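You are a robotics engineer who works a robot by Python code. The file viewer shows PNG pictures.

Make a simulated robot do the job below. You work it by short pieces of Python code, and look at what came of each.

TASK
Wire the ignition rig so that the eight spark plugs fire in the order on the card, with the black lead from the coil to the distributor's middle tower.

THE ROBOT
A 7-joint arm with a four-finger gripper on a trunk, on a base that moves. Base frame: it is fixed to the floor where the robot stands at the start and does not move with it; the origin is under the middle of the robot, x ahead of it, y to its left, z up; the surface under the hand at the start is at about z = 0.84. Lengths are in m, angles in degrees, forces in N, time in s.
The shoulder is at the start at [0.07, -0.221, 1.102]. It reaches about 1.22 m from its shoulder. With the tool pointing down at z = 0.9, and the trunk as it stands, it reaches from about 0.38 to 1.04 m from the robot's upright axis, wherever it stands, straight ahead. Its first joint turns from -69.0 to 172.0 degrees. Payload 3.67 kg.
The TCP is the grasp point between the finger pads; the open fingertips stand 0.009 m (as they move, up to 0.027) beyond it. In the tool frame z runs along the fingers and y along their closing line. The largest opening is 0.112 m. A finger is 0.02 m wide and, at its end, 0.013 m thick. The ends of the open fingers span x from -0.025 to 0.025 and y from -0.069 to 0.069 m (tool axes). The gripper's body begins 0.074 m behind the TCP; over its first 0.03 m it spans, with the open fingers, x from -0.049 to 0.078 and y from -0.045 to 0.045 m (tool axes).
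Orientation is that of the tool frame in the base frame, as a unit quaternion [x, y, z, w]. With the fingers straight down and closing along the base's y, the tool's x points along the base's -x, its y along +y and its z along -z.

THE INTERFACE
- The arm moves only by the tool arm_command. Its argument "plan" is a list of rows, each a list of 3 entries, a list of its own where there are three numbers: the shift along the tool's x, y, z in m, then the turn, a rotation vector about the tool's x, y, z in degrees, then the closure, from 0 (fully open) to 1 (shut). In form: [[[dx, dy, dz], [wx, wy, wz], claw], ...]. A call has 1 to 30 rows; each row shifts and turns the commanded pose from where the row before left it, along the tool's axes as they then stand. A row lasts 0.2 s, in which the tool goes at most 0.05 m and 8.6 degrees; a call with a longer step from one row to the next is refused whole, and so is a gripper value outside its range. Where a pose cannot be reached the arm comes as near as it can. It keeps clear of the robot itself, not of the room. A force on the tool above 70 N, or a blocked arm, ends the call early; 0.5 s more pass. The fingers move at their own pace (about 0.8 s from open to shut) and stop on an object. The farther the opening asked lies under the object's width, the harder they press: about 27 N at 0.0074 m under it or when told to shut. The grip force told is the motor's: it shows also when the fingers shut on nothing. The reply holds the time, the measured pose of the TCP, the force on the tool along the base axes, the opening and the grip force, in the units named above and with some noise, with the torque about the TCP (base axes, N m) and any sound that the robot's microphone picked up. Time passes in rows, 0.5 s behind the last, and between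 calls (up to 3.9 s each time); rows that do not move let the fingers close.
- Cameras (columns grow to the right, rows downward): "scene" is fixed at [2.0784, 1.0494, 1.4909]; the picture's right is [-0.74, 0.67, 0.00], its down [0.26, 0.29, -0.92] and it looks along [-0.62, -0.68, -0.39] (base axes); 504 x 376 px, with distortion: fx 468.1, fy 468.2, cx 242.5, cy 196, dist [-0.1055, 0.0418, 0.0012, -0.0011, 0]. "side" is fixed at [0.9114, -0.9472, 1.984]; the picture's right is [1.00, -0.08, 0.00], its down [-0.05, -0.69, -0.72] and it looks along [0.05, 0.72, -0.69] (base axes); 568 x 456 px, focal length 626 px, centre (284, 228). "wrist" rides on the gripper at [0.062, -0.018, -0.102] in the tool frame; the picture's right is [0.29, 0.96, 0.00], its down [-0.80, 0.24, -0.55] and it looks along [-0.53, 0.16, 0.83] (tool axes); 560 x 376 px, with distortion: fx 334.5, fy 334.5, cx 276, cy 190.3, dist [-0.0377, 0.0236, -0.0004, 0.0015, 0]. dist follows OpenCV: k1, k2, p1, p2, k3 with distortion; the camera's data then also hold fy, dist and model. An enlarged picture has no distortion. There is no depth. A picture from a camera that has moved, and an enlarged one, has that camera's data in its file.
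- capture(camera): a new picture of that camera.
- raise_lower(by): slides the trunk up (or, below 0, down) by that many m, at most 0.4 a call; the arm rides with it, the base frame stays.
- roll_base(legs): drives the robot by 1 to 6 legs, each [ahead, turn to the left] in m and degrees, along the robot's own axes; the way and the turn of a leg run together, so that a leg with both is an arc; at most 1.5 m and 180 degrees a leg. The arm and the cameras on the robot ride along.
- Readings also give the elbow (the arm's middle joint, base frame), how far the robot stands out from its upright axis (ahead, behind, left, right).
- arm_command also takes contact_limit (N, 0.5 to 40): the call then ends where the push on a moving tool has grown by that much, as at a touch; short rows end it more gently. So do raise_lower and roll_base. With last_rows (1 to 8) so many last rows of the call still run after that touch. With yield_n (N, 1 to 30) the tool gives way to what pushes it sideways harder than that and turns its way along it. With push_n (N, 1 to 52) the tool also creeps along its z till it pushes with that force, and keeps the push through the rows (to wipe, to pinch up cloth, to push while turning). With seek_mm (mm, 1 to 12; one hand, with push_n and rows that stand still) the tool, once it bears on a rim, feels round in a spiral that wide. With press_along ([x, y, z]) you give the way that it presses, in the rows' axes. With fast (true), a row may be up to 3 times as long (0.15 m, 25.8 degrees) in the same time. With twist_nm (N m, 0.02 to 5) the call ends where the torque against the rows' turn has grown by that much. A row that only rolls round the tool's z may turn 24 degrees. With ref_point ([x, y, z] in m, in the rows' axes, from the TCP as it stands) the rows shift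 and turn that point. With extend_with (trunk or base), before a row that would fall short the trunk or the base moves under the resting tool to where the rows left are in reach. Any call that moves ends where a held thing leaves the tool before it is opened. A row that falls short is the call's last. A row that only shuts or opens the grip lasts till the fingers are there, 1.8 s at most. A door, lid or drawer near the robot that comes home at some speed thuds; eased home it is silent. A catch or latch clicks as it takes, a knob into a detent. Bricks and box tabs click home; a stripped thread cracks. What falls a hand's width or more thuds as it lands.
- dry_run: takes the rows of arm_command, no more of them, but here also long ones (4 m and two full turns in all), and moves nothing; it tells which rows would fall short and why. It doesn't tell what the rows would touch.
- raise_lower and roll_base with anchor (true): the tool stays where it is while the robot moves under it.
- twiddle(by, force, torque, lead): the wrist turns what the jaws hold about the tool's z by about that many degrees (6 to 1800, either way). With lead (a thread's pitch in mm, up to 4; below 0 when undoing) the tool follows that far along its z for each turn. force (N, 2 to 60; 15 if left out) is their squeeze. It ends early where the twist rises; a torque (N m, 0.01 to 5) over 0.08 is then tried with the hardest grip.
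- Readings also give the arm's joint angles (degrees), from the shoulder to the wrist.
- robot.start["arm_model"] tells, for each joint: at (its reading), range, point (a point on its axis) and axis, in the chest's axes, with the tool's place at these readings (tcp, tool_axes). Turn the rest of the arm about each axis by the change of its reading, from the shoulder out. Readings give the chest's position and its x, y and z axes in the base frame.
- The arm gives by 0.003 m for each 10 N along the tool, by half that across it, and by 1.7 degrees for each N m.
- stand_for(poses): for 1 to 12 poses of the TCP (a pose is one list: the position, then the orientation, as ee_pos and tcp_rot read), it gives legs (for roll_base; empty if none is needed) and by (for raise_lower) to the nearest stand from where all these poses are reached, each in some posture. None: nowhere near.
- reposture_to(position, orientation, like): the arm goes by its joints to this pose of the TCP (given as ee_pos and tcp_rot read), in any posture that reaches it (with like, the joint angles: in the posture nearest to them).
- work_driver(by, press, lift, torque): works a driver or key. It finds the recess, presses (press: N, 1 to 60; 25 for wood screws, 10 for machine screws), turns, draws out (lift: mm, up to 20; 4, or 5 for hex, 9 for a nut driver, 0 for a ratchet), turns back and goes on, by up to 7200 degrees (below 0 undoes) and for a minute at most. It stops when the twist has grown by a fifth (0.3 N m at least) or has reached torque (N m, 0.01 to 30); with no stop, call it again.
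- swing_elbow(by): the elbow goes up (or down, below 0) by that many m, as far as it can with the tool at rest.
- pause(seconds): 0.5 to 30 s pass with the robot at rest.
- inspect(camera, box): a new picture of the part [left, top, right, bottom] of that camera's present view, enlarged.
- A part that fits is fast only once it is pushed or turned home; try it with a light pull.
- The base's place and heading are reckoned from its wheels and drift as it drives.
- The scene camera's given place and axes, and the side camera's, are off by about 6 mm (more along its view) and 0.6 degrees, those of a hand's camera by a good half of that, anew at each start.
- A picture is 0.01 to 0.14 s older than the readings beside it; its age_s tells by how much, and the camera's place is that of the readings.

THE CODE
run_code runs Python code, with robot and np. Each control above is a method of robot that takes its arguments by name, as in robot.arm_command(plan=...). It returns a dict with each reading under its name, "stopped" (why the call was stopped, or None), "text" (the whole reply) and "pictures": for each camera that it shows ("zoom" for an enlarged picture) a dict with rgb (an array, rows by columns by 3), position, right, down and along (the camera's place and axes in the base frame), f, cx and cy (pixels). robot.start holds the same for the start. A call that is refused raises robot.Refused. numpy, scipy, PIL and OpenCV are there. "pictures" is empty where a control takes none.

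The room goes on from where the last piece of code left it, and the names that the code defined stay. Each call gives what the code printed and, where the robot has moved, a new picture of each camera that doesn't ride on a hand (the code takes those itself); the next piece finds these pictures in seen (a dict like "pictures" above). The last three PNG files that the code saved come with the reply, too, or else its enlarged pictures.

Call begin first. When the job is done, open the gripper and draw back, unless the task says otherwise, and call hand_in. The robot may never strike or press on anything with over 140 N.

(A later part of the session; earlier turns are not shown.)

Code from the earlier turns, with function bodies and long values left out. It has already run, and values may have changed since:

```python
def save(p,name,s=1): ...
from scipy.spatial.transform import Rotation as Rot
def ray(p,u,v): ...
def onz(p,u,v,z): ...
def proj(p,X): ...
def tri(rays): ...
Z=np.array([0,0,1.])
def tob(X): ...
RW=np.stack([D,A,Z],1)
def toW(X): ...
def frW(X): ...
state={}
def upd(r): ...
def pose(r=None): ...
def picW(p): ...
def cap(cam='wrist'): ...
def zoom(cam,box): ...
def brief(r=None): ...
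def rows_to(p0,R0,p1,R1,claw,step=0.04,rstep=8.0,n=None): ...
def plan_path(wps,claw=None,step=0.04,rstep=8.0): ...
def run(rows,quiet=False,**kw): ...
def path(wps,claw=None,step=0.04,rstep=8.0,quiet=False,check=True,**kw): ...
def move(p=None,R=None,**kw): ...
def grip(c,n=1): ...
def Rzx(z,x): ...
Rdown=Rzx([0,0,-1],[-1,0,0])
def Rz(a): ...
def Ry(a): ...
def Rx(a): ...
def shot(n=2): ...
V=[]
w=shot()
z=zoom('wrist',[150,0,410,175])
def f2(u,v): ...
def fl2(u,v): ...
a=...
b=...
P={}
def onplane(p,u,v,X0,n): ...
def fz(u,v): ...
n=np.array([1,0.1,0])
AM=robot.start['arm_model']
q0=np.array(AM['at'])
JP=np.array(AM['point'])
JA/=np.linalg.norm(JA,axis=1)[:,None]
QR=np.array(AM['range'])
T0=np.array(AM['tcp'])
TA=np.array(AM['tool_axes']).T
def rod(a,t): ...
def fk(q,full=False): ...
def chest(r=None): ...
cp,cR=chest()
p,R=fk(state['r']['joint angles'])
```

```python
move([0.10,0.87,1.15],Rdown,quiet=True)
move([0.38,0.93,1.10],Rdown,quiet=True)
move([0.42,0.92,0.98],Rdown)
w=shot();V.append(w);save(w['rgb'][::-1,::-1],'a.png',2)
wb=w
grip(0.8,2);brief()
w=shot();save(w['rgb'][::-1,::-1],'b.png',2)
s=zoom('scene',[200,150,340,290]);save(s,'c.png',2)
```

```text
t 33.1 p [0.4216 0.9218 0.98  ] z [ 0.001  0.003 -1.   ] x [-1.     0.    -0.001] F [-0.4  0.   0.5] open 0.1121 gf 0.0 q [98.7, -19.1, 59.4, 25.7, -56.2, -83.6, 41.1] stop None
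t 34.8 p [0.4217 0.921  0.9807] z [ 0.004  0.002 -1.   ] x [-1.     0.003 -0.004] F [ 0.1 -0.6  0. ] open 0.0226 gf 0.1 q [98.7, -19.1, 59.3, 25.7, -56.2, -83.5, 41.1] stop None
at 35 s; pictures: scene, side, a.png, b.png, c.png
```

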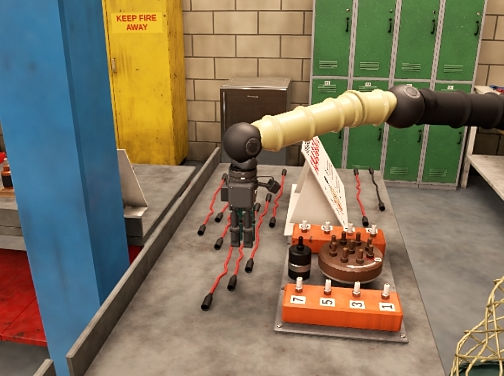

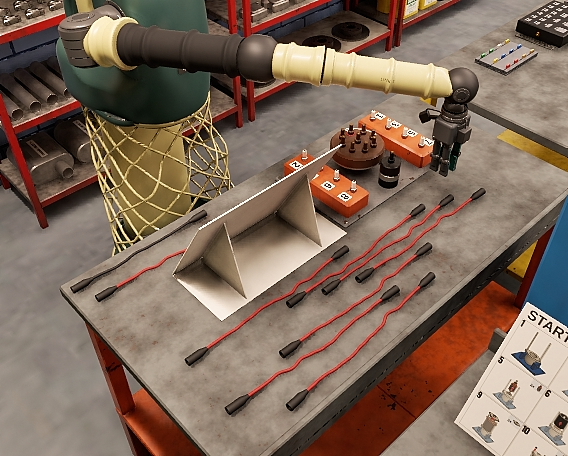

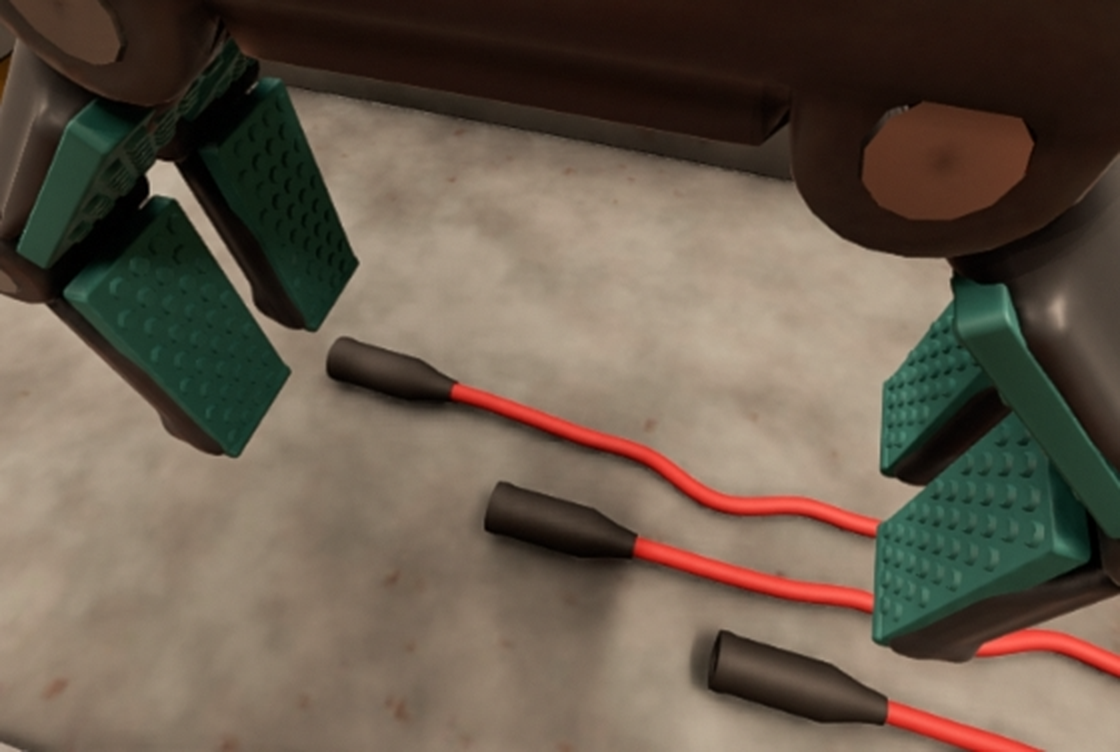

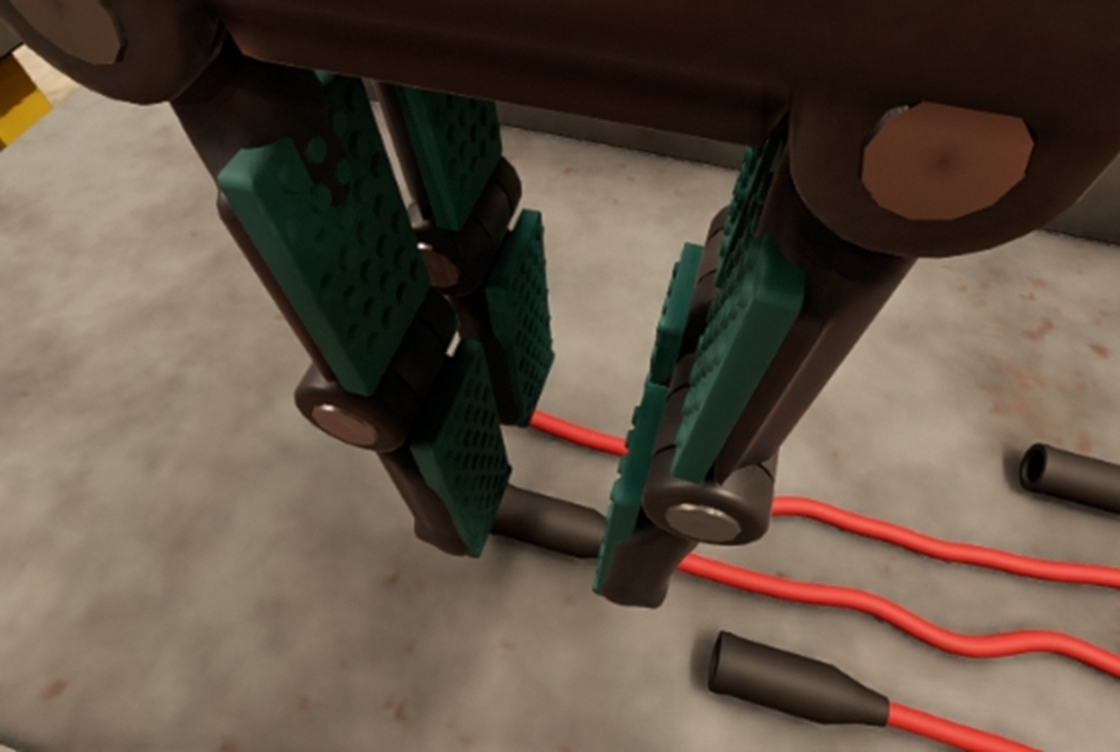

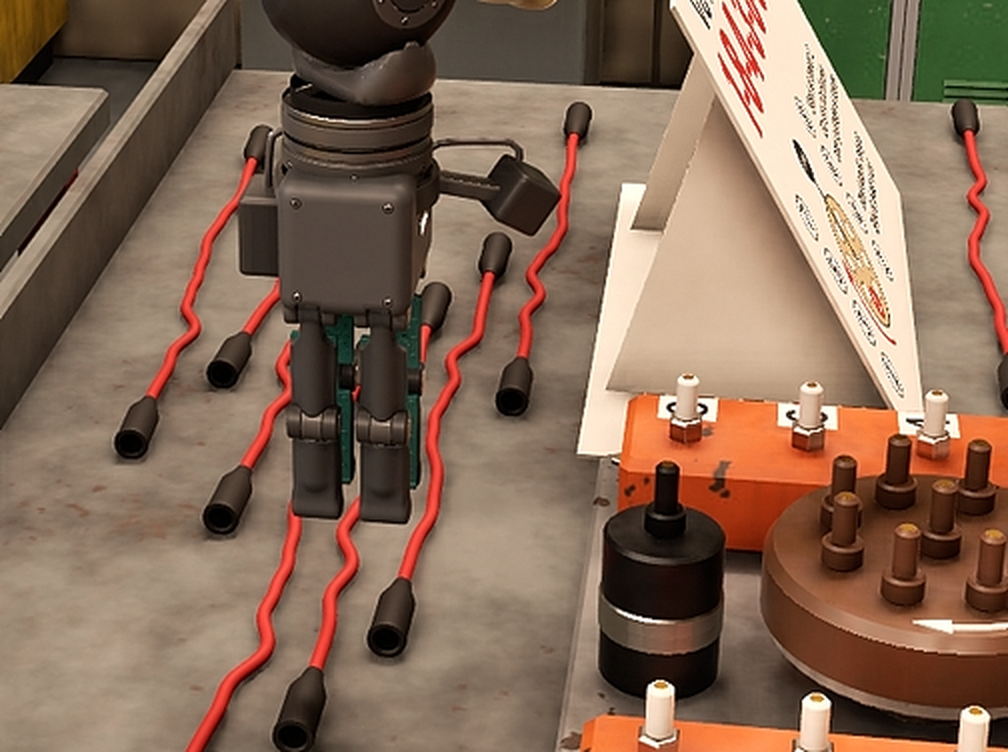

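```python
def intool(w):
    q=dict(w);R=w['tR'];q['position']=R.T@(w['position']-w['tp'])
    for k in ('right','down','along'): q[k]=R.T@w[k]
    return q
wt=intool(w);print({a:b for a,b in wt.items() if a in('position','right','down','along')})
for uv,x in [((478,556),0.025),((511,470),0.005),((530,423),-0.005),((553,355),-0.025),((598,592),0.025),((412,450),0.025),((470,341),0.005),((345,425),0.025),((700,520),0.025),((655,605),0.025),((418,530),0.025)]:
    print(uv,onplane(wt,*fl2(*uv),[x,0,0],np.array([1.,0,0])))
for uv in [(722,631),(709,688),(835,668),(822,720),(888,701),(886,723),(499,482),(485,530),(597,511),(583,557),(637,535),(633,558)]:
    print(uv,onz(wb,*fl2(*uv),0.85))
for k,uv in dict(b6=(716,660),b7=(492,506),b8=(334,357)).items():
    pass
print(tri([ray(wb,*fl2(716,660)),ray(V[0],*f2(438,502))]),tri([ray(wb,*fl2(492,506)),ray(V[0],*f2(549,557))]),tri([ray(wb,*fl2(334,357)),ray(V[0],*f2(640,616))]))
move([0.36,0.92,1.15],Rdown,quiet=True)
move([0.15,0.90,1.25],Rdown)
print(state['r']['text'])
```

```text
{'position': array([ 0.0621, -0.0201, -0.1023]), 'right': array([ 0.2882,  0.9576, -0.0004]), 'down': array([-0.7974,  0.2398, -0.5539]), 'along': array([-0.5303,  0.1599,  0.8325])}
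(478, 556) [0.025  0.0101 0.0336]
(511, 470) [0.005  0.0099 0.0328]
(530, 423) [-0.005   0.0086  0.0281]
(553, 355) [-0.025   0.0095  0.0295]
(598, 592) [ 0.025  -0.0155  0.0334]
(412, 450) [ 0.025   0.0154 -0.0116]
(470, 341) [ 0.005   0.0135 -0.014 ]
(345, 425) [ 0.025   0.026  -0.0139]
(700, 520) [ 0.025  -0.0279 -0.0153]
(655, 605) [ 0.025  -0.0269  0.0307]
(418, 530) [0.025  0.0225 0.0281]
(722, 631) [0.4225 0.8656 0.85  ]
(709, 688) [0.4039 0.8667 0.85  ]
(835, 668) [0.4213 0.8282 0.85  ]
(822, 720) [0.4046 0.8309 0.85  ]
(888, 701) [0.416  0.8111 0.85  ]
(886, 723) [0.4094 0.8115 0.85  ]
(499, 482) [0.4523 0.9555 0.85  ]
(485, 530) [0.4331 0.954  0.85  ]
(597, 511) [0.4517 0.917  0.85  ]
(583, 557) [0.4336 0.9172 0.85  ]
(637, 535) [0.4469 0.9007 0.85  ]
(633, 558) [0.4383 0.9001 0.85  ]
(array([0.4129, 0.8665, 0.8491]), [0.0006886242717999734, 0.0006886242718000895]) (array([0.4427, 0.9551, 0.8494]), [0.00020065030429361106, 0.00020065030429353763]) (array([0.4866, 1.0427, 0.8499]), [3.415552519882671e-05, 3.415552519906347e-05])
t 38.5 p [0.1525 0.8996 1.2495] z [ 0.001 -0.002 -1.   ] x [-1.    -0.004 -0.001] F [0.8 0.2 0.3] open 0.0226 gf 0.0 q [129.6, 0.7, 72.1, 80.6, -48.0, -83.0, 70.6] stop None
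t: 38.5
ee_pos: [1.2485, 0.5251, 1.2495]
tcp_rot: [0.43, 0.903, -0.001, 0.0]
ft_force: [0.6, -0.5, 0.3]
wrist_torque: [0.01, 0.02, 0.01]
opening: 0.0226
grip_force: 0.0
joint angles: [129.6, 0.7, 72.1, 80.6, -48.0, -83.0, 70.6]
elbow: [0.7889, 0.3895, 1.5029]
joints allow a turn about the tool's z of: [120.0, -250.0]
trunk travel left (down, up): [-0.63, 0.21]
robot x, y, heading: [0.6349, 0.8852, -50.8]
stands out: [0.717, 0.28, 0.301, 0.3]
chest position: [0.636, 0.8827, 1.1812]
chest axes: [[0.6307, -0.7761, -0.0003], [0.7761, 0.6307, 0.0002], [0.0, -0.0004, 1.0]]
at 38 s; pictures: scene, side
```

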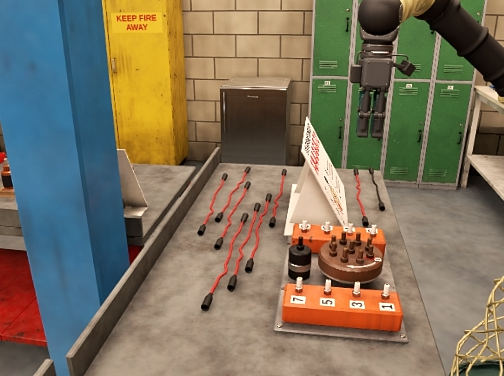

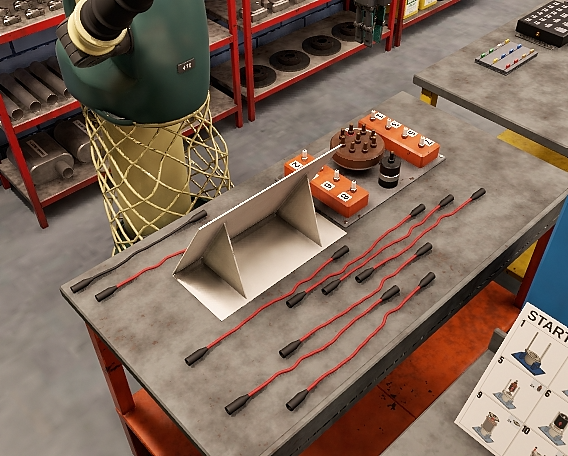

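```python
import time
for i in range(4):
    t0=time.time();w=shot(1);print(w['position'],w['along'],w['tp'],w['tR'][:,2],time.time()-t0)
def ik(p,R,qi,iters=80,qref=None,wref=0.0,margin=3):
    q=np.array(qi,float);lo=QR[:,0]+margin;hi=QR[:,1]-margin
    for it in range(iters):
        pc,Rc,pts,axs=fk(q,True)
        e=np.r_[p-pc,0.3*Rot.from_matrix(R@Rc.T).as_rotvec()]
        if np.linalg.norm(e)<2e-4: return q,True
        J=np.vstack([np.cross(axs,pc-pts).T,0.3*axs.T])
        free=np.ones(7,bool)
        for k in range(3):
            Jf=J*free
            dq=Jf.T@np.linalg.solve(Jf@Jf.T+1e-4*np.eye(6),e)
            bad=((q<=lo+1e-6)&(dq<0))|((q>=hi-1e-6)&(dq>0))
            if not bad.any(): break
            free&=~bad
        dq=np.degrees(dq);m=np.abs(dq).max()
        if m>15: dq*=15/m
        q=np.clip(q+dq,lo,hi)
    return q,False
t0=time.time();print(ik(np.array([0.6,0,-0.2]),Rdown,q0),time.time()-t0)
import os;print(os.cpu_count())
```

```text
[0.0896 0.8807 1.3532] [ 0.5288  0.1611 -0.8333] [0.1513 0.8993 1.2495] [-0.0009 -0.0027 -1.    ] 0.89524245262146
[0.0901 0.8808 1.353 ] [ 0.5281  0.161  -0.8338] [0.1517 0.8994 1.2492] [-0.0018 -0.0009 -1.    ] 0.771883487701416
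[0.0908 0.8814 1.3525] [ 0.5283  0.1624 -0.8334] [0.1517 0.9011 1.2492] [-0.0018 -0.0009 -1.    ] 0.7421669960021973
[0.0907 0.8813 1.3525] [ 0.5284  0.1625 -0.8334] [0.1517 0.9011 1.2493] [-0.0018 -0.0009 -1.    ] 0.7660775184631348
(array([149.8857, -11.4663,  19.697 , 118.542 ,  -0.824 , -29.4344,  23.3852]), True) 0.015958309173583984
2
at 40 s; pictures: scene, side
```

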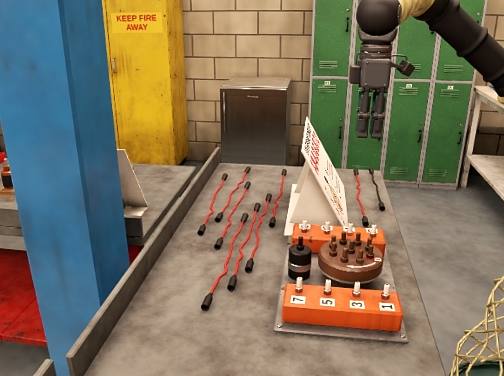

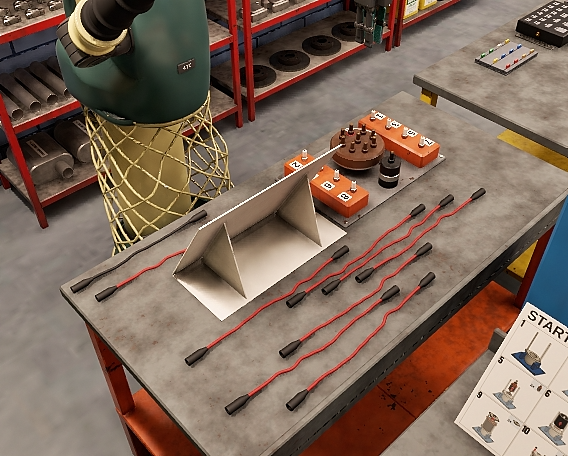

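```python
PHI=30.
def az(a): return np.array([np.cos(np.radians(a)),np.sin(np.radians(a)),0])
def Rboot(b,u,phi=None):
    phi=np.radians(PHI if phi is None else phi);b=np.array(b,float);b/=np.linalg.norm(b);u=np.array(u,float);u=u-b*(u@b);u/=np.linalg.norm(u)
    return Rzx(np.cos(phi)*b-np.sin(phi)*u,np.sin(phi)*b+np.cos(phi)*u)
# card point cloud
cardpts=[]
for y in np.linspace(0.215,0.65,16):
    for s in np.linspace(0,1,10):
        cardpts.append([0.155+s*0.14,y,0.84+s*0.27])
for y in (0.29,0.57):
    for s in np.linspace(0,1,8): cardpts.append([0.345-s*0.07,y,0.84+s*0.22])
cardpts=np.array(cardpts)
def segd(Pn,a,b):
    t=np.clip((Pn-a)@(b-a)/((b-a)@(b-a)),0,1);return np.linalg.norm(Pn-a-t[:,None]*(b-a),axis=1).min()
rigpts=np.array([[x,y,1.0] for x in np.linspace(.09,.29,6) for y in np.linspace(.73,1.02,8)])
def clearance(q,cp,cR,pts_extra=None):
    p,R,pts,axs=fk(q,True);pts=pts@cR.T+cp;p=cR@p+cp;R=cR@R
    sh,el,wr=pts[1],pts[3],pts[5]
    ob=cardpts if pts_extra is None else np.vstack([cardpts,pts_extra])
    c=[segd(ob,sh,el)-0.06,segd(ob,el,wr)-0.05,segd(cardpts,wr,p-0.08*R[:,2])-0.055,segd(cardpts,p-0.08*R[:,2],p+0.02*R[:,2])-0.035,np.linalg.norm(cardpts-(p+R@[0.07,-0.018,-0.115]),axis=1).min()-0.03,el[2]-0.84-0.07]
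    return min(c)
rng=np.random.default_rng(0)
seeds=[np.array([q1,q2,q3,90,q5,q6,q7]) for q1,q2,q3 in [(140,10,20),(120,20,70),(60,50,110)] for q5,q6,q7 in [(0,-50,0),(-90,-60,90),(90,-60,-90),(90,60,90),(-90,60,-90)]]
def sols(p,R,cp,cR=np.eye(3),seeds=seeds,extra=None):
    out=[]
    for s in seeds:
        q,ok=ik(cR.T@(np.array(p)-cp),cR.T@R,s,iters=40)
        if ok: out.append((clearance(q,cp,cR,extra),q))
    return sorted(out,key=lambda x:-x[0])
tests={}
for n,(x,y) in dict(blk=(.03,.415),r1=(.09,.53),r2=(.383,.592),r3=(.557,.587),r4=(.589,.682),r8=(.487,1.04)).items():
    R=Rboot([0,1,0],[0,0,1]);tests[n]=(np.array([x,y-0.05,0.875]),R)
for n,a in [('T1',157),('T2',112),('T3',67),('T4',22),('T5',-22),('T6',-67),('T7',-112)]:
    tests[n]=(P[n]+[0,0,0.02],Rboot([0,0,-1],az(a)))
tests['tailx']=(np.array([0.55,0.9,0.875]),Rboot([1,0,0],[0,0,1]))
tests['taily']=(np.array([0.5,0.7,0.875]),Rboot([0,-1,0],[0,0,1]))
print(list(tests))
t0=time.time()
for y in (0.7,0.9,1.1):
  for zc_ in (1.2,1.38):
    row=[]
    for n,(p,R) in tests.items():
        s=sols(p,R,np.array([-0.35,y,zc_]),seeds=seeds[::2]);row.append(f'{s[0][0]:.2f}' if s else ' -- ')
    print(y,zc_,' '.join(row),round(time.time()-t0))
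```

```text
['blk', 'r1', 'r2', 'r3', 'r4', 'r8', 'T1', 'T2', 'T3', 'T4', 'T5', 'T6', 'T7', 'tailx', 'taily']
0.7 1.2 0.09 0.04 -0.02 0.05 0.05 0.05 0.22 0.23 0.23 0.21 0.12 0.06 0.12 0.01 0.07 0
0.7 1.38 0.09 0.04 -0.01 0.06 0.06 0.06 0.22 0.23 0.23 0.21 0.12 0.06 0.12 0.04 0.07 1
0.9 1.2 0.09 0.04 -0.03 0.02 0.03 0.09  --  0.23 0.23 0.21 0.12 0.06  --  0.02 0.16 1
0.9 1.38 0.09 0.04 -0.01 0.01 0.03 0.10 0.22 0.23 0.23 0.21 0.12 0.06 0.12 0.05 0.16 2
1.1 1.2 0.09 0.04 -0.03  --  -0.03 0.13  --  0.23 0.23 0.21 0.12 0.06 0.12 0.22 0.16 2
1.1 1.38 0.09 0.04 -0.03  --   --  0.14  --  0.23 0.23 0.21 0.12 0.06 0.12 0.22 0.16 3
at 40 s; pictures: none, as the robot has not moved
```

```python
r=upd(robot.raise_lower(by=0.18));brief()
r=upd(robot.roll_base(legs=[[0,70],[0.145,0],[0,-70.3],[0.11,0]]));brief();print(r['text']);print(chest())
```

```text
t 42.6 p [0.1522 0.8992 1.4271] z [-0.002 -0.001 -1.   ] x [-1.    -0.006  0.002] F [-0.7 -0.4 -0.2] open 0.0226 gf 0.1 q [129.6, 0.8, 72.2, 80.4, -47.8, -83.3, 70.5] stop None
t 51.6 p [0.3138 1.0325 1.4317] z [-0.004 -0.002 -1.   ] x [-1.     0.007  0.004] F [-0.3 -0.   0.7] open 0.0226 gf 0.0 q [129.8, 0.6, 72.0, 80.3, -47.5, -83.2, 70.3] stop None
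t: 51.6
ee_pos: [1.4531, 0.4828, 1.4317]
tcp_rot: [0.435, 0.9, 0.0, -0.002]
ft_force: [-0.2, 0.2, 0.7]
wrist_torque: [-0.04, -0.03, 0.01]
opening: 0.0226
grip_force: 0.0
joint angles: [129.8, 0.6, 72.0, 80.3, -47.5, -83.2, 70.3]
elbow: [0.9928, 0.3555, 1.6838]
trunk travel left (down, up): [-0.808, 0.032]
robot x, y, heading: [0.8439, 0.8446, -51.6]
stands out: [0.716, 0.28, 0.302, 0.3]
chest position: [0.8464, 0.8456, 1.3591]
chest axes: [[0.6204, -0.7843, 0.0007], [0.7843, 0.6204, 0.0001], [-0.0005, 0.0005, 1.0]]
(array([-0.3492,  0.7872,  1.3591]), array([[ 1.    ,  0.0083, -0.0007],
       [-0.0083,  1.    , -0.0001],
       [ 0.0007,  0.0001,  1.    ]]))
at 52 s; pictures: scene, side
```

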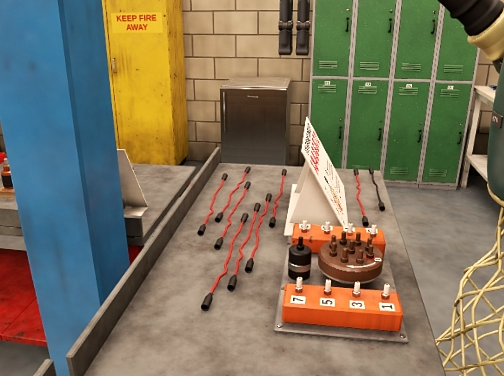

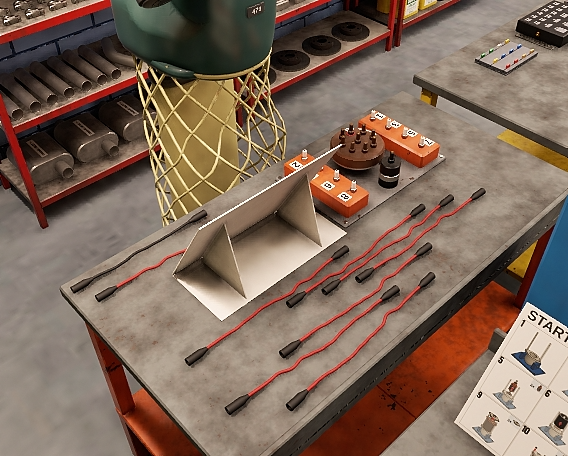

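```python
def avgpose(n=3):
    ps=[];Rs=[];Fs=[]
    for i in range(n):
        r=upd(robot.pause(seconds=0.5));p,R=pose(r);ps.append(p);Rs.append(R);Fs.append(RW.T@np.array(r['ft_force']))
    state['F']=np.mean(Fs,0)
    return np.mean(ps,0),Rot.from_matrix(np.array(Rs)).mean().as_matrix()
def shot(n=3):
    p,R=avgpose(n);w=cap();w['tp'],w['tR']=p,R;w['q']=np.array(state['r']['joint angles']);return w
def lookpose(target,yaw,tilt,dist=0.13,off=(0.01,0,0)):
    R=Rz(yaw)@Ry(-tilt)@Rdown
    return np.array(target)-R@(np.array(off)+[0,0,dist]),R
def ikfollow(wps,verbose=True):
    cp,cR=chest();q=np.array(state['r']['joint angles']);p,R=pose();mc=9
    for p1,R1 in wps:
        for row_i,s in enumerate(np.linspace(0,1,8)[1:]):
            Rs=R@Rot.from_rotvec(s*Rot.from_matrix(R.T@R1).as_rotvec()).as_matrix()
            q,ok=ik(cR.T@(p+s*(np.array(p1)-p)-cp),cR.T@Rs,q)
            mc=min(mc,clearance(q,cp,cR))
            if not ok: print('ik fail',p1,s)
        p,R=np.array(p1),R1
    if verbose: print('q',q.round(0),'clear',round(mc,3))
    return q,mc
grip(0.0)
V=[]
TCc=P['TC']
t0=time.time()
move([0.16,0.88,1.2],Rdown,quiet=True)
for tgt,yaw,tilt,dist in [(TCc,0,0,0.13),(TCc,0,25,0.12),(TCc,-45,20,0.12),(TCc,-90,20,0.12),(TCc,-130,15,0.12),(TCc,-90,-10,0.14),(TCc,0,-15,0.14),(TCc,45,15,0.12),(TCc,80,15,0.12)]:
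    p,R=lookpose(tgt,yaw,tilt,dist,off=(-0.01,0,0))
    q,mc=ikfollow([(p,R)],False)
    if mc<0.03: print('skip',yaw,tilt,mc);continue
    move(p,R);V.append(shot())
print(time.time()-t0)
def montage(ims,cols,name,s=1):
    ims=[(i['rgb'] if isinstance(i,dict) else i) for i in ims];h,w_=ims[0].shape[:2];rows=(len(ims)+cols-1)//cols
    M=np.zeros((rows*h,cols*w_,3),np.uint8)
    for k,i in enumerate(ims): M[k//cols*h:k//cols*h+h,k%cols*w_:k%cols*w_+w_]=i
    save(M,name,s)
montage(V,3,'a.png',0.8)
```

```text
t 55.9 p [0.1521 0.8758 1.0896] z [-0.004 -0.002 -1.   ] x [-1.     0.003  0.004] F [0.6 0.4 0.2] open 0.1116 gf 0.1 q [123.4, 8.8, 52.6, 124.0, -73.8, -48.0, 97.4] stop None
t 58.6 p [0.1022 0.8782 1.0668] z [ 0.424 -0.004 -0.906] x [-0.906 -0.003 -0.424] F [-0.  -0.9 -0.3] open 0.1116 gf 0.1 q [129.4, -5.9, 49.5, 137.0, -113.1, -51.6, 145.2] stop None
t 61.7 p [0.1254 0.9129 1.0698] z [ 0.239 -0.238 -0.941] x [-0.664  0.668 -0.338] F [ 0.3 -1.3 -0.7] open 0.1116 gf 0.0 q [125.5, -7.5, 53.8, 123.2, -82.7, -58.1, 161.8] stop None
ik fail [0.1608 0.928  1.0702] 1.0
Traceback (most recent call last):
  File "code15", line 33, in <module>
    move(p,R);V.append(shot())
    ~~~~^^^^^
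  File "code6", line 31, in move
    def move(p=None,R=None,**kw): return path([(p,R)],**kw)
                                         ~~~~^^^^^^^^^^^^^^
  File "code6", line 29, in path
    if 'every row is in reach' not in t: raise RuntimeError(t)
                                         ^^^^^^^^^^^^^^^^^^^^^
RuntimeError: would fall short: row 6 (row 6: the arm would meet the robot's body; short by 0.005 m and 6.0 degrees; another posture of the arm reaches the last pose; with extend_with the robot looks for a place from which the rows are in reach)
at 63 s; pictures: scene, side
```

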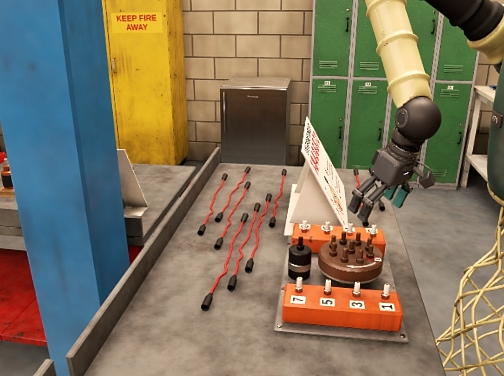

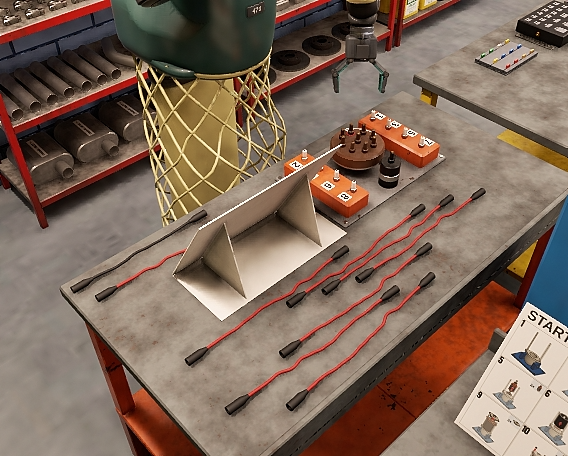

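```python
for tgt,yaw,tilt,dist in [(TCc,0,-15,0.14),(TCc,45,15,0.12),(TCc,90,10,0.12),(TCc,135,20,0.12),(TCc,180,20,0.12),(TCc,180,0,0.15),(TCc,225,20,0.12),(TCc,255,25,0.12)]:
    p,R=lookpose(tgt,yaw,tilt,dist,off=(-0.01,0,0))
    q,mc=ikfollow([(p,R)],False)
    if mc<0.03: print('skip',yaw,tilt,mc);continue
    try: move(p,R)
    except RuntimeError as e: print(e);continue
    V.append(shot())
def montage(ims,cols,name,s=1):
    ims=[(i['rgb'] if isinstance(i,dict) else i) for i in ims];h,w_=ims[0].shape[:2];rows=(len(ims)+cols-1)//cols
    M=np.zeros((rows*h,cols*w_,3),np.uint8)
    for k,i in enumerate(ims): M[k//cols*h:k//cols*h+h,k%cols*w_:k%cols*w_+w_]=i
    save(M,name,s)
montage(V,3,'a.png',0.8)
```

```text
t 65.3 p [0.187  0.8779 1.0994] z [-0.26  -0.004 -0.966] x [-0.966  0.     0.26 ] F [0.  0.4 0.7] open 0.1116 gf 0.1 q [110.5, 16.1, 62.4, 113.0, -62.2, -64.6, 81.5] stop None
t 68.8 p [0.1322 0.85   1.0745] z [ 0.181  0.181 -0.967] x [-0.684 -0.683 -0.256] F [ 0.   0.4 -0.4] open 0.1116 gf 0.0 q [114.7, 19.5, 56.6, 135.0, -106.6, -51.1, 73.2] stop None
t 71.9 p [0.1603 0.8459 1.0761] z [ 0.002  0.181 -0.984] x [ 0.004 -0.984 -0.181] F [ 0.4 -0.2  0.3] open 0.1116 gf 0.0 q [115.8, 21.0, 55.3, 127.8, -85.9, -46.3, 8.0] stop None
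t 75.0 p [0.1969 0.8416 1.0724] z [-0.244  0.24  -0.94 ] x [ 0.663 -0.666 -0.342] F [0.6 0.4 0. ] open 0.1116 gf 0.0 q [104.8, 27.5, 63.8, 117.5, -68.3, -55.4, -58.2] stop None
t 78.1 p [0.2104 0.8774 1.0704] z [-0.339  0.001 -0.941] x [ 0.941  0.003 -0.339] F [-1.2 -0.5 -0.1] open 0.1116 gf 0.0 q [100.8, 18.3, 68.5, 107.3, -64.4, -72.4, -101.2] stop None
t 80.7 p [0.1717 0.8786 1.1093] z [ 0.004 -0.003 -1.   ] x [ 1.    -0.     0.004] F [ 0.5  1.1 -0.3] open 0.1116 gf 0.0 q [110.4, 17.2, 66.5, 121.9, -81.7, -65.8, -81.5] stop None
t 84.2 p [0.1935 0.9144 1.0718] z [-0.245 -0.243 -0.939] x [ 0.663  0.664 -0.345] F [0.1 0.1 0.1] open 0.1116 gf 0.0 q [101.2, 8.6, 69.3, 104.4, -68.7, -83.2, -136.5] stop None
t 86.9 p [0.1772 0.935  1.0643] z [-0.112 -0.412 -0.904] x [ 0.23   0.875 -0.427] F [ 0.1  1.1 -0.7] open 0.1116 gf 0.0 q [101.6, 1.2, 68.3, 104.0, -73.3, -90.0, -158.6] stop None
at 88 s; pictures: scene, side, a.png
```

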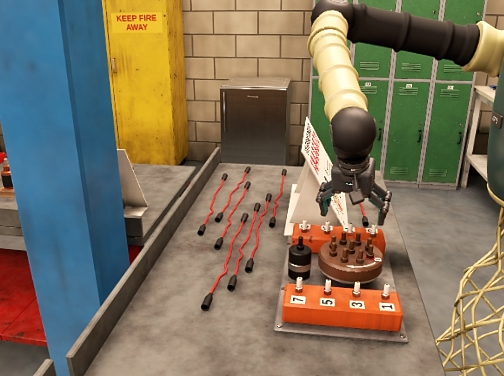

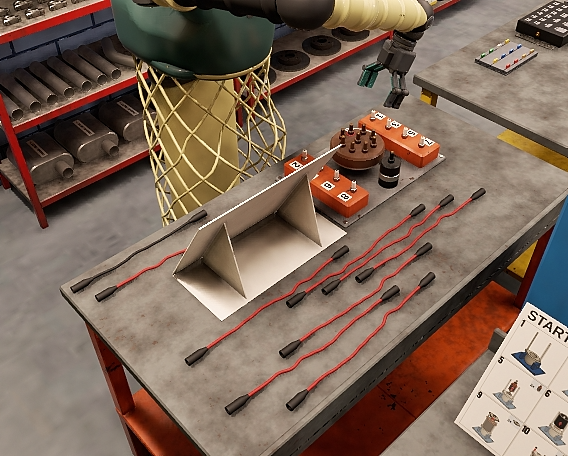

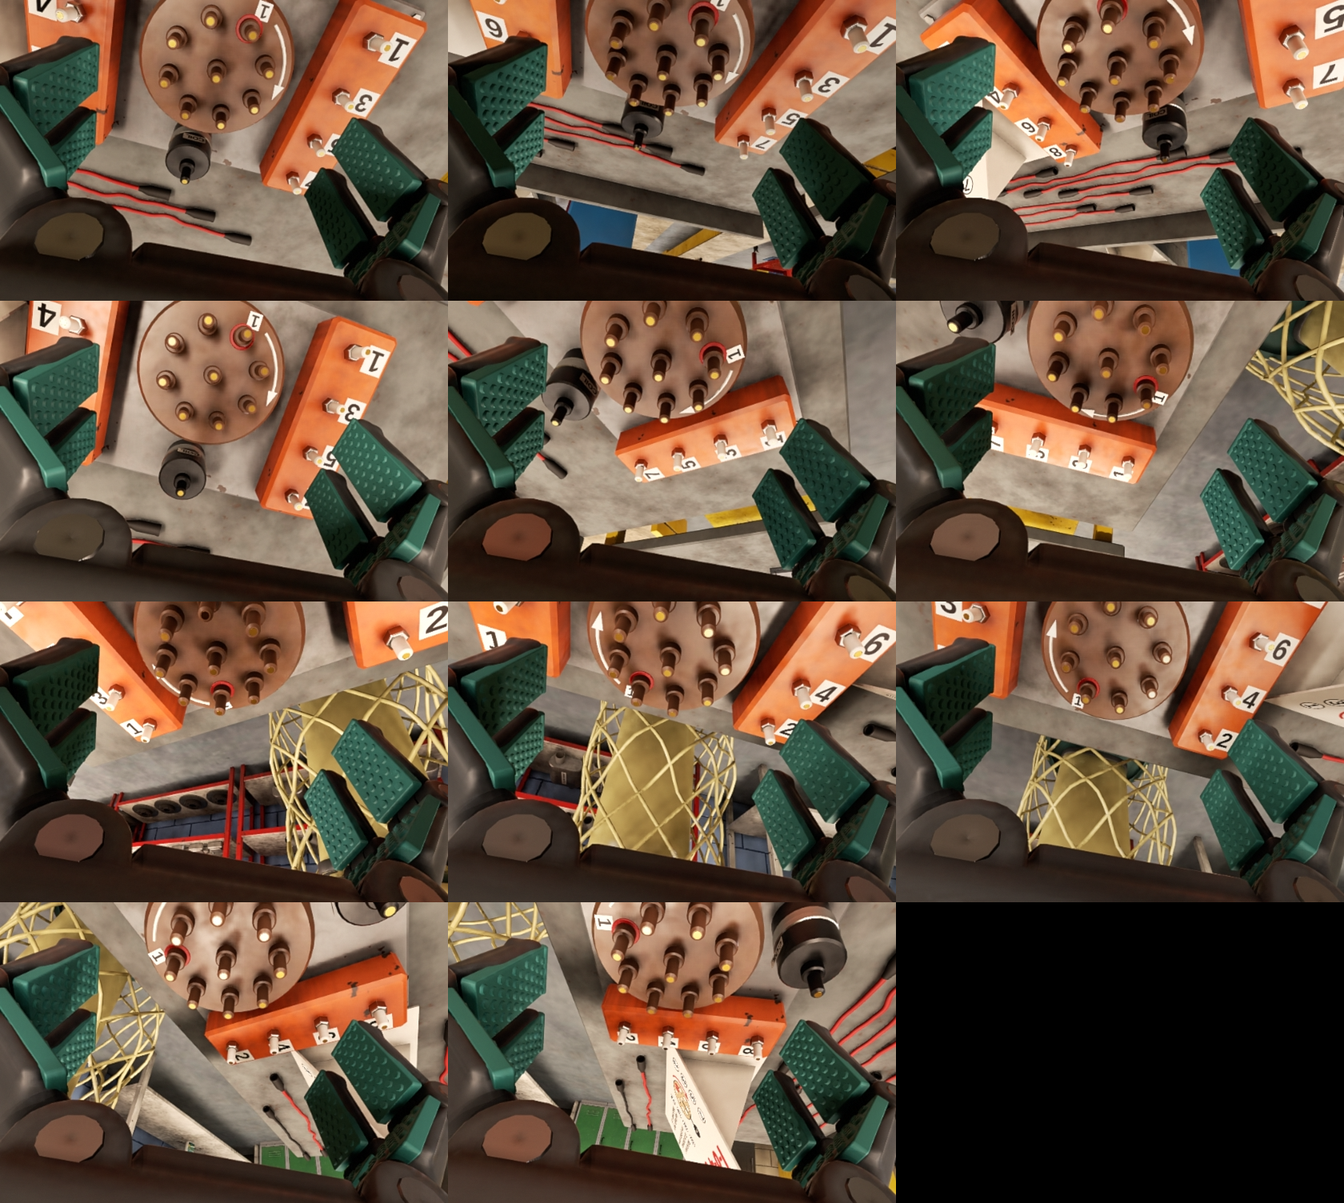

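```python
from scipy import ndimage as ndi
from scipy.optimize import least_squares
def yel(im):
    im=im.astype(float);R,G,B=im[...,0],im[...,1],im[...,2];return (G-B)-0.7*(R-G)
def findtip(w,X,rad=7):
    uv=proj(w,X)[0];u,v=int(round(uv[0])),int(round(uv[1]))
    m=rad+7
    if not(m<=u<560-m and m<=v<376-m): return None
    Y=ndi.gaussian_filter(yel(w['rgb'][v-m:v+m+1,u-m:u+m+1]),0.7)
    inner=Y[7:-7,7:-7];j=np.unravel_index(inner.argmax(),inner.shape);pk=inner.max()
    if pk<25: return None
    lab,n=ndi.label(Y>0.5*pk);mk=lab==lab[j[0]+7,j[1]+7]
    if mk.sum()<8 or mk.sum()>200 or mk[0].any() or mk[-1].any() or mk[:,0].any() or mk[:,-1].any(): return None
    yy,xx=np.nonzero(mk);return np.array([xx.mean()+u-m,yy.mean()+v-m])
P0=dict(P)
for k,(x,y) in dict(P1=(.094,1.0225),P3=(.156,1.0225),P5=(.218,1.0225),P7=(.28,1.0225),P2=(.094,.732),P4=(.156,.732),P6=(.218,.732),P8=(.28,.732)).items(): P0[k]=np.array([x,y,0.934])
# offset of the base
d0=onz(V[0],217/0.8,79/0.8,0.9605)-P['TC'];print(d0)
P0={k:v+d0 for k,v in P0.items()}
Ms=[intool(w) for w in V]
CM_p=np.mean([m['position'] for m in Ms],0);CM_R=Rot.from_matrix(np.array([np.stack([m['right'],m['down'],m['along']],1) for m in Ms])).mean().as_matrix()
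print(CM_p,CM_R)
def camfrom(w,cp_,cR_):
    q=dict(w);q['position']=w['tp']+w['tR']@cp_;M=w['tR']@cR_;q['right'],q['down'],q['along']=M.T;return q
names=list(P0);x=np.r_[np.zeros(6),np.concatenate([P0[k] for k in names])]
for it in range(3):
    cp_=CM_p+x[:3];cR_=CM_R@Rot.from_rotvec(x[3:6]).as_matrix()
    obs=[]
    for i,w in enumerate(V):
        c=camfrom(w,cp_,cR_)
        for j,k in enumerate(names):
            uv=findtip(c,x[6+3*j:9+3*j],rad=7 if it==0 else 4)
            if uv is not None: obs.append((i,j,uv))
    def res(x):
        cp_=CM_p+x[:3];cR_=CM_R@Rot.from_rotvec(x[3:6]).as_matrix();X=x[6:].reshape(-1,3)
        pr=[proj(camfrom(w,cp_,cR_),X) for w in V]
        return np.r_[np.concatenate([pr[i][j]-uv for i,j,uv in obs]),x[:3]/0.004,x[3:6]/0.008,(X-np.array([P0[k] for k in names])).ravel()/0.02]
    s=least_squares(res,x,loss='soft_l1',f_scale=0.7,x_scale=0.001);x=s.x
    e=res(x)[:2*len(obs)].reshape(-1,2);print(len(obs),np.sqrt((e**2).sum(1)).mean(),x[:3],np.degrees(x[3:6]))
for j,k in enumerate(names): print(k,x[6+3*j:9+3*j],sum(1 for o in obs if o[1]==j))
for i in range(len(V)): print(i,np.mean([e[n] for n,o in enumerate(obs) if o[0]==i],0),sum(1 for o in obs if o[0]==i))
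```

```text
[ 0.002  -0.0028 -0.0004]
[ 0.0618 -0.0186 -0.1036] [[ 0.2881 -0.7971 -0.5307]
 [ 0.9576  0.2401  0.1593]
 [ 0.0004 -0.5541  0.8325]]
110 0.9869337261808518 [-0.0009  0.0003 -0.0015] [-0.1031  0.2238  0.1931]
124 0.9983046861271626 [-0.001   0.0003 -0.0014] [-0.1214  0.2299  0.2205]
124 0.9983046861271626 [-0.001   0.0003 -0.0014] [-0.1214  0.2299  0.2205]
T1 [0.1223 0.8954 0.9592] 11
T2 [0.1486 0.9208 0.959 ] 10
T3 [0.1851 0.9202 0.9592] 10
T4 [0.2103 0.894  0.9594] 9
T5 [0.2097 0.8575 0.9591] 10
T6 [0.1835 0.8322 0.9592] 10
T7 [0.147  0.8327 0.9592] 10
T8 [0.1217 0.8588 0.959 ] 10
TC [0.166  0.8765 0.9592] 10
coil [0.2911 0.8745 0.9586] 6
P1 [0.0992 1.0247 0.9332] 4
P5 [0.2258 1.0233 0.933 ] 5
P3 [0.1619 1.0233 0.9344] 5
P7 [0.2889 1.0224 0.9332] 5
P2 [0.0958 0.7308 0.9354] 3
P4 [0.1575 0.7287 0.9322] 4
P6 [0.2214 0.7303 0.9372] 2
P8 [0.282  0.7292 0.9336] 0
0 [-0.3546  1.5621] 15
1 [0.4979 0.1643] 14
2 [-0.2849  0.0151] 12
3 [ 0.6947 -0.6526] 14
4 [-0.3112 -1.7399] 13
5 [-0.0206  0.655 ] 11
6 [ 0.4073 -0.3365] 8
7 [-0.4339 -1.2123] 12
8 [0.091  0.9082] 9
9 [ 1.1874 -0.1708] 6
10 [-0.2991  0.4666] 10
at 88 s; pictures: none, as the robot has not moved
```

```python
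CAMP=CM_p+x[:3];CAMR=CM_R@Rot.from_rotvec(x[3:6]).as_matrix()
Pm={k:x[6+3*j:9+3*j] for j,k in enumerate(names)}
c0=Pm['TC'].copy();Rr=Rz(-0.9)
P={'TC':c0,'coil':c0+Rr@[0.1251,0,0]}
for i in range(8): P[f'T{i+1}']=c0+Rr@(0.0478*az(157.5-45*i))
for i in range(4):
    P[f'P{2*i+1}']=c0+Rr@[-0.069+0.063*i,0.1472,-0.026];P[f'P{2*i+2}']=c0+Rr@[-0.069+0.063*i,-0.1472,-0.026]
for k in P: print(k,(P[k]-Pm[k]).round(4),end='; ')
def shot(n=2):
    p,R=avgpose(n);w=cap();w['tp'],w['tR']=p,R;w['q']=np.array(state['r']['joint angles']);w=camfrom(w,CAMP,CAMR);state['w']=w;return w
cp,cR=chest();print(cp)
def showsols(p,R):
    for c,q in sols(p,R,*chest()):
        pts=fk(q,True)[2]@cR.T+cp;print('  ',round(c,3),q.round(0),'elbow',pts[3].round(2))
print('pick');showsols([0.03,0.37,0.875],Rboot([0,1,0],Z))
print('coil u=90');showsols(P['coil']+[0,0,0.02],Rboot(-Z,az(90)))
print('coil u=0');showsols(P['coil']+[0,0,0.02],Rboot(-Z,az(0)))
```

```text
TC [0. 0. 0.]; coil [0.0001 0.     0.0006]; T1 [-0.0001  0.     -0.    ]; T2 [-0.0002  0.0001  0.0002]; T3 [-0.0001  0.0001  0.    ]; T4 [ 0.0001  0.0001 -0.0002]; T5 [0.0002 0.     0.0001]; T6 [ 0.0002 -0.0002 -0.0001]; T7 [ 0.0001 -0.0002 -0.    ]; T8 [-0.0001  0.      0.0001]; P1 [ 0.0002 -0.     -0.    ]; P2 [-0.001  -0.0005 -0.0022]; P3 [ 0.0005  0.0004 -0.0012]; P4 [0.0002 0.0007 0.001 ]; P5 [-0.0004 -0.0006  0.0002]; P6 [-0.0007 -0.0019 -0.004 ]; P7 [-0.0006 -0.0006  0.    ]; P8 [ 0.0017 -0.0018 -0.0005]; [-0.3495  0.7872  1.3604]
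pick
   0.091 [ 121.   63.  -13.  112. -160.   47. -166.] elbow [-0.07  0.1   1.45]
   0.091 [ 122.   63.  -13.  112. -161.   47. -166.] elbow [-0.07  0.1   1.45]
   0.091 [ 87.  91.  44. 112. -27. -49.  55.] elbow [-0.27  0.04  1.33]
   0.091 [134.  82. -10. 112. -13. -46.  43.] elbow [-0.21  0.05  1.38]
   0.091 [132. 105.  10. 112. -46. -59.  70.] elbow [-0.36  0.06  1.24]
   0.091 [119.  58. -14. 112.  27. -49.   8.] elbow [-0.04  0.12  1.46]
   0.091 [121.  62. -13. 112.  21. -47.  13.] elbow [-0.07  0.1   1.45]
   0.091 [ 22.  91. 108. 112. -25. -49.  53.] elbow [-0.27  0.04  1.34]
   0.091 [165.  88. -36. 112. -24. -48.  52.] elbow [-0.26  0.04  1.35]
   0.091 [ 120.   61.  -13.  112. -157.   48. -169.] elbow [-0.06  0.1   1.45]
   0.091 [124.  68. -11. 112.  11. -46.  21.] elbow [-0.11  0.08  1.44]
   0.091 [ 26.  91. 104. 112. -25. -49.  53.] elbow [-0.27  0.04  1.34]
   0.091 [ 49.  91.  81. 112. -26. -49.  54.] elbow [-0.27  0.04  1.34]
   0.091 [107.  34. -25. 112.  57. -68. -17.] elbow [0.13 0.26 1.45]
   0.091 [   8.   91.  122.  112.  155.   48. -127.] elbow [-0.26  0.04  1.34]
coil u=90
   0.189 [120. -20.  30.  94. -51. -58. 165.] elbow [0.15 0.76 1.57]
   0.189 [120. -20.  30.  94. 129.  58. -15.] elbow [0.15 0.76 1.57]
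   0.189 [120. -20.  30.  94. 129.  58. -15.] elbow [0.15 0.76 1.57]
   0.189 [117. -15.  35.  94. -58. -63. 169.] elbow [0.18 0.72 1.56]
   0.189 [120. -20.  30.  94. 129.  58. -15.] elbow [0.15 0.76 1.57]
   0.189 [111.  -9.  43.  94. 112.  71.  -6.] elbow [0.21 0.66 1.52]
   0.189 [117. -16.  34.  94. -57. -62. 168.] elbow [0.17 0.73 1.56]
   0.189 [120. -20.  31.  94. -51. -58. 165.] elbow [0.16 0.76 1.57]
   0.185 [100.   1.  57.  94.  97.  87.  -2.] elbow [0.24 0.58 1.43]
   0.078 [ 79.   9.  81.  94.  76. 111.  -4.] elbow [0.23 0.52 1.26]
coil u=0
   0.177 [ 119.  -20.   14.   87.   10.  -58. -163.] elbow [0.16 0.75 1.57]
   0.165 [ 109.    1.   39.   87.  -29.  -62. -135.] elbow [0.22 0.57 1.5 ]
   0.143 [102.   8.  50.  88. 137.  68.  54.] elbow [0.23 0.52 1.45]
   0.135 [ 100.    9.   54.   87.  -46.  -70. -124.] elbow [0.23 0.51 1.43]
   0.105 [ 92.  14.  66.  88. 122.  78.  63.] elbow [0.23 0.47 1.36]
   0.087 [  87.   16.   72.   87.  -63.  -83. -115.] elbow [0.23 0.45 1.32]
   0.052 [  78.   18.   85.   87.  -73.  -92. -111.] elbow [0.21 0.44 1.25]
   0.021 [ 70.  17.  96.  87.  99. 100.  71.] elbow [0.2  0.44 1.19]
at 88 s; pictures: none, as the robot has not moved
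```

```python
def repost(p,R,like=None):
    kw={}
    if like is not None: kw['like']=[float(v) for v in like]
    r=upd(robot.reposture_to(position=frW(p).tolist(),orientation=Rot.from_matrix(RW@R).as_quat().tolist(),**kw));brief();return r
move([0.15,0.9,1.25],Rz(180)@Rdown,quiet=True)
move([0.15,0.8,1.25],Rz(60)@Rdown,quiet=True)
move([0.05,0.45,1.25],Rz(60)@Rdown)
Rp=Rboot([0,1,0],Z)
cp,cR=chest();q,ok=ik(cR.T@(np.array([0.02,0.38,1.15])-cp),cR.T@Rp,[119,58,-14,112,27,-49,8]);print(q,ok)
print(ikfollow([([0.02,0.38,1.15],Rp)]))
print(robot.dry_run(plan=plan_path([([0.02,0.38,1.15],Rp)]))['text'])
```

```text
Traceback (most recent call last):
  File "code19", line 8, in <module>
    move([0.05,0.45,1.25],Rz(60)@Rdown)
    ~~~~^^^^^^^^^^^^^^^^^^^^^^^^^^^^^^^
  File "code6", line 31, in move
    def move(p=None,R=None,**kw): return path([(p,R)],**kw)
                                         ~~~~^^^^^^^^^^^^^^
  File "code6", line 29, in path
    if 'every row is in reach' not in t: raise RuntimeError(t)
                                         ^^^^^^^^^^^^^^^^^^^^^
RuntimeError: would fall short: row 8, 9, 10 (row 8: joint 4 at its end (1 is at the shoulder); short by 0.038 m and 0.0 degrees; the last pose is in reach with the trunk moved by -0.05 m; with extend_with the robot looks for a place from which the rows are in reach)
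at 95 s; pictures: scene, side
```

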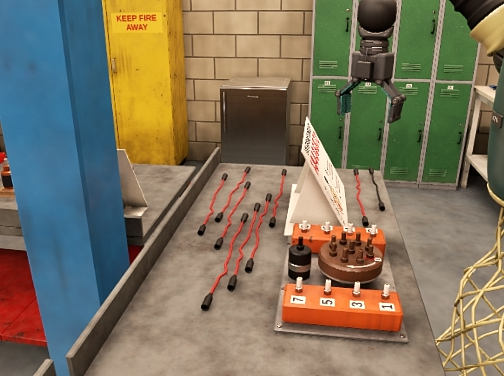

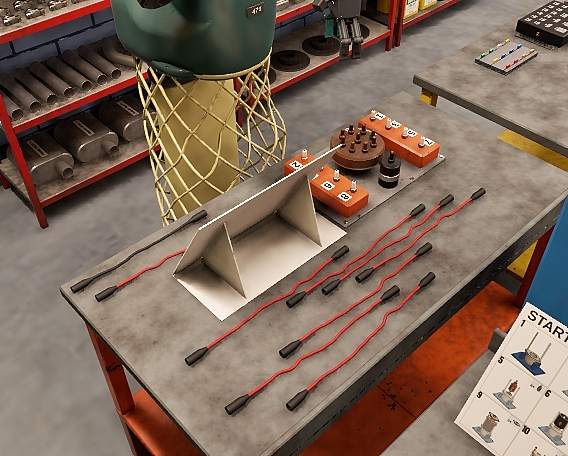

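```python
grip(0.6)
wps=[([0.16,0.6,1.27],Rz(-20)@Rdown),([0.14,0.42,1.25],Rboot([0,1,0],Z,70)),([0.04,0.38,1.05],Rboot([0,1,0],Z,50))]
print(ikfollow(wps))
for p,R in wps: move(p,R)
w=shot();save(w,'a.png',2)
```

```text
q [151. 129.  33. 131. -79. -95. 114.] clear 0.157
(array([150.5325, 128.5996,  33.3616, 131.454 , -78.7807, -95.2795, 114.1284]), np.float64(0.15734513656284688))
t 98.3 p [0.1588 0.6    1.2707] z [-0.002 -0.001 -1.   ] x [-0.941  0.34   0.002] F [-0.5  0.  -0.2] open 0.0445 gf 0.2 q [158.5, 33.7, 27.8, 133.7, -51.3, -53.6, 75.1] stop None
t 101.3 p [0.1401 0.4214 1.2505] z [ 0.002  0.338 -0.941] x [-0.002  0.941  0.338] F [-0.4  0.3  0.1] open 0.0445 gf 0.1 q [170.4, 82.4, 19.4, 130.8, -63.4, -79.1, 131.5] stop None
t 103.5 p [0.0389 0.3807 1.0488] z [ 0.003  0.643 -0.766] x [0.009 0.765 0.643] F [-0.1  0.8  0. ] open 0.0445 gf 0.2 q [147.1, 125.9, 34.2, 131.6, -77.6, -91.7, 113.7] stop None
at 104 s; pictures: scene, side, a.png
```

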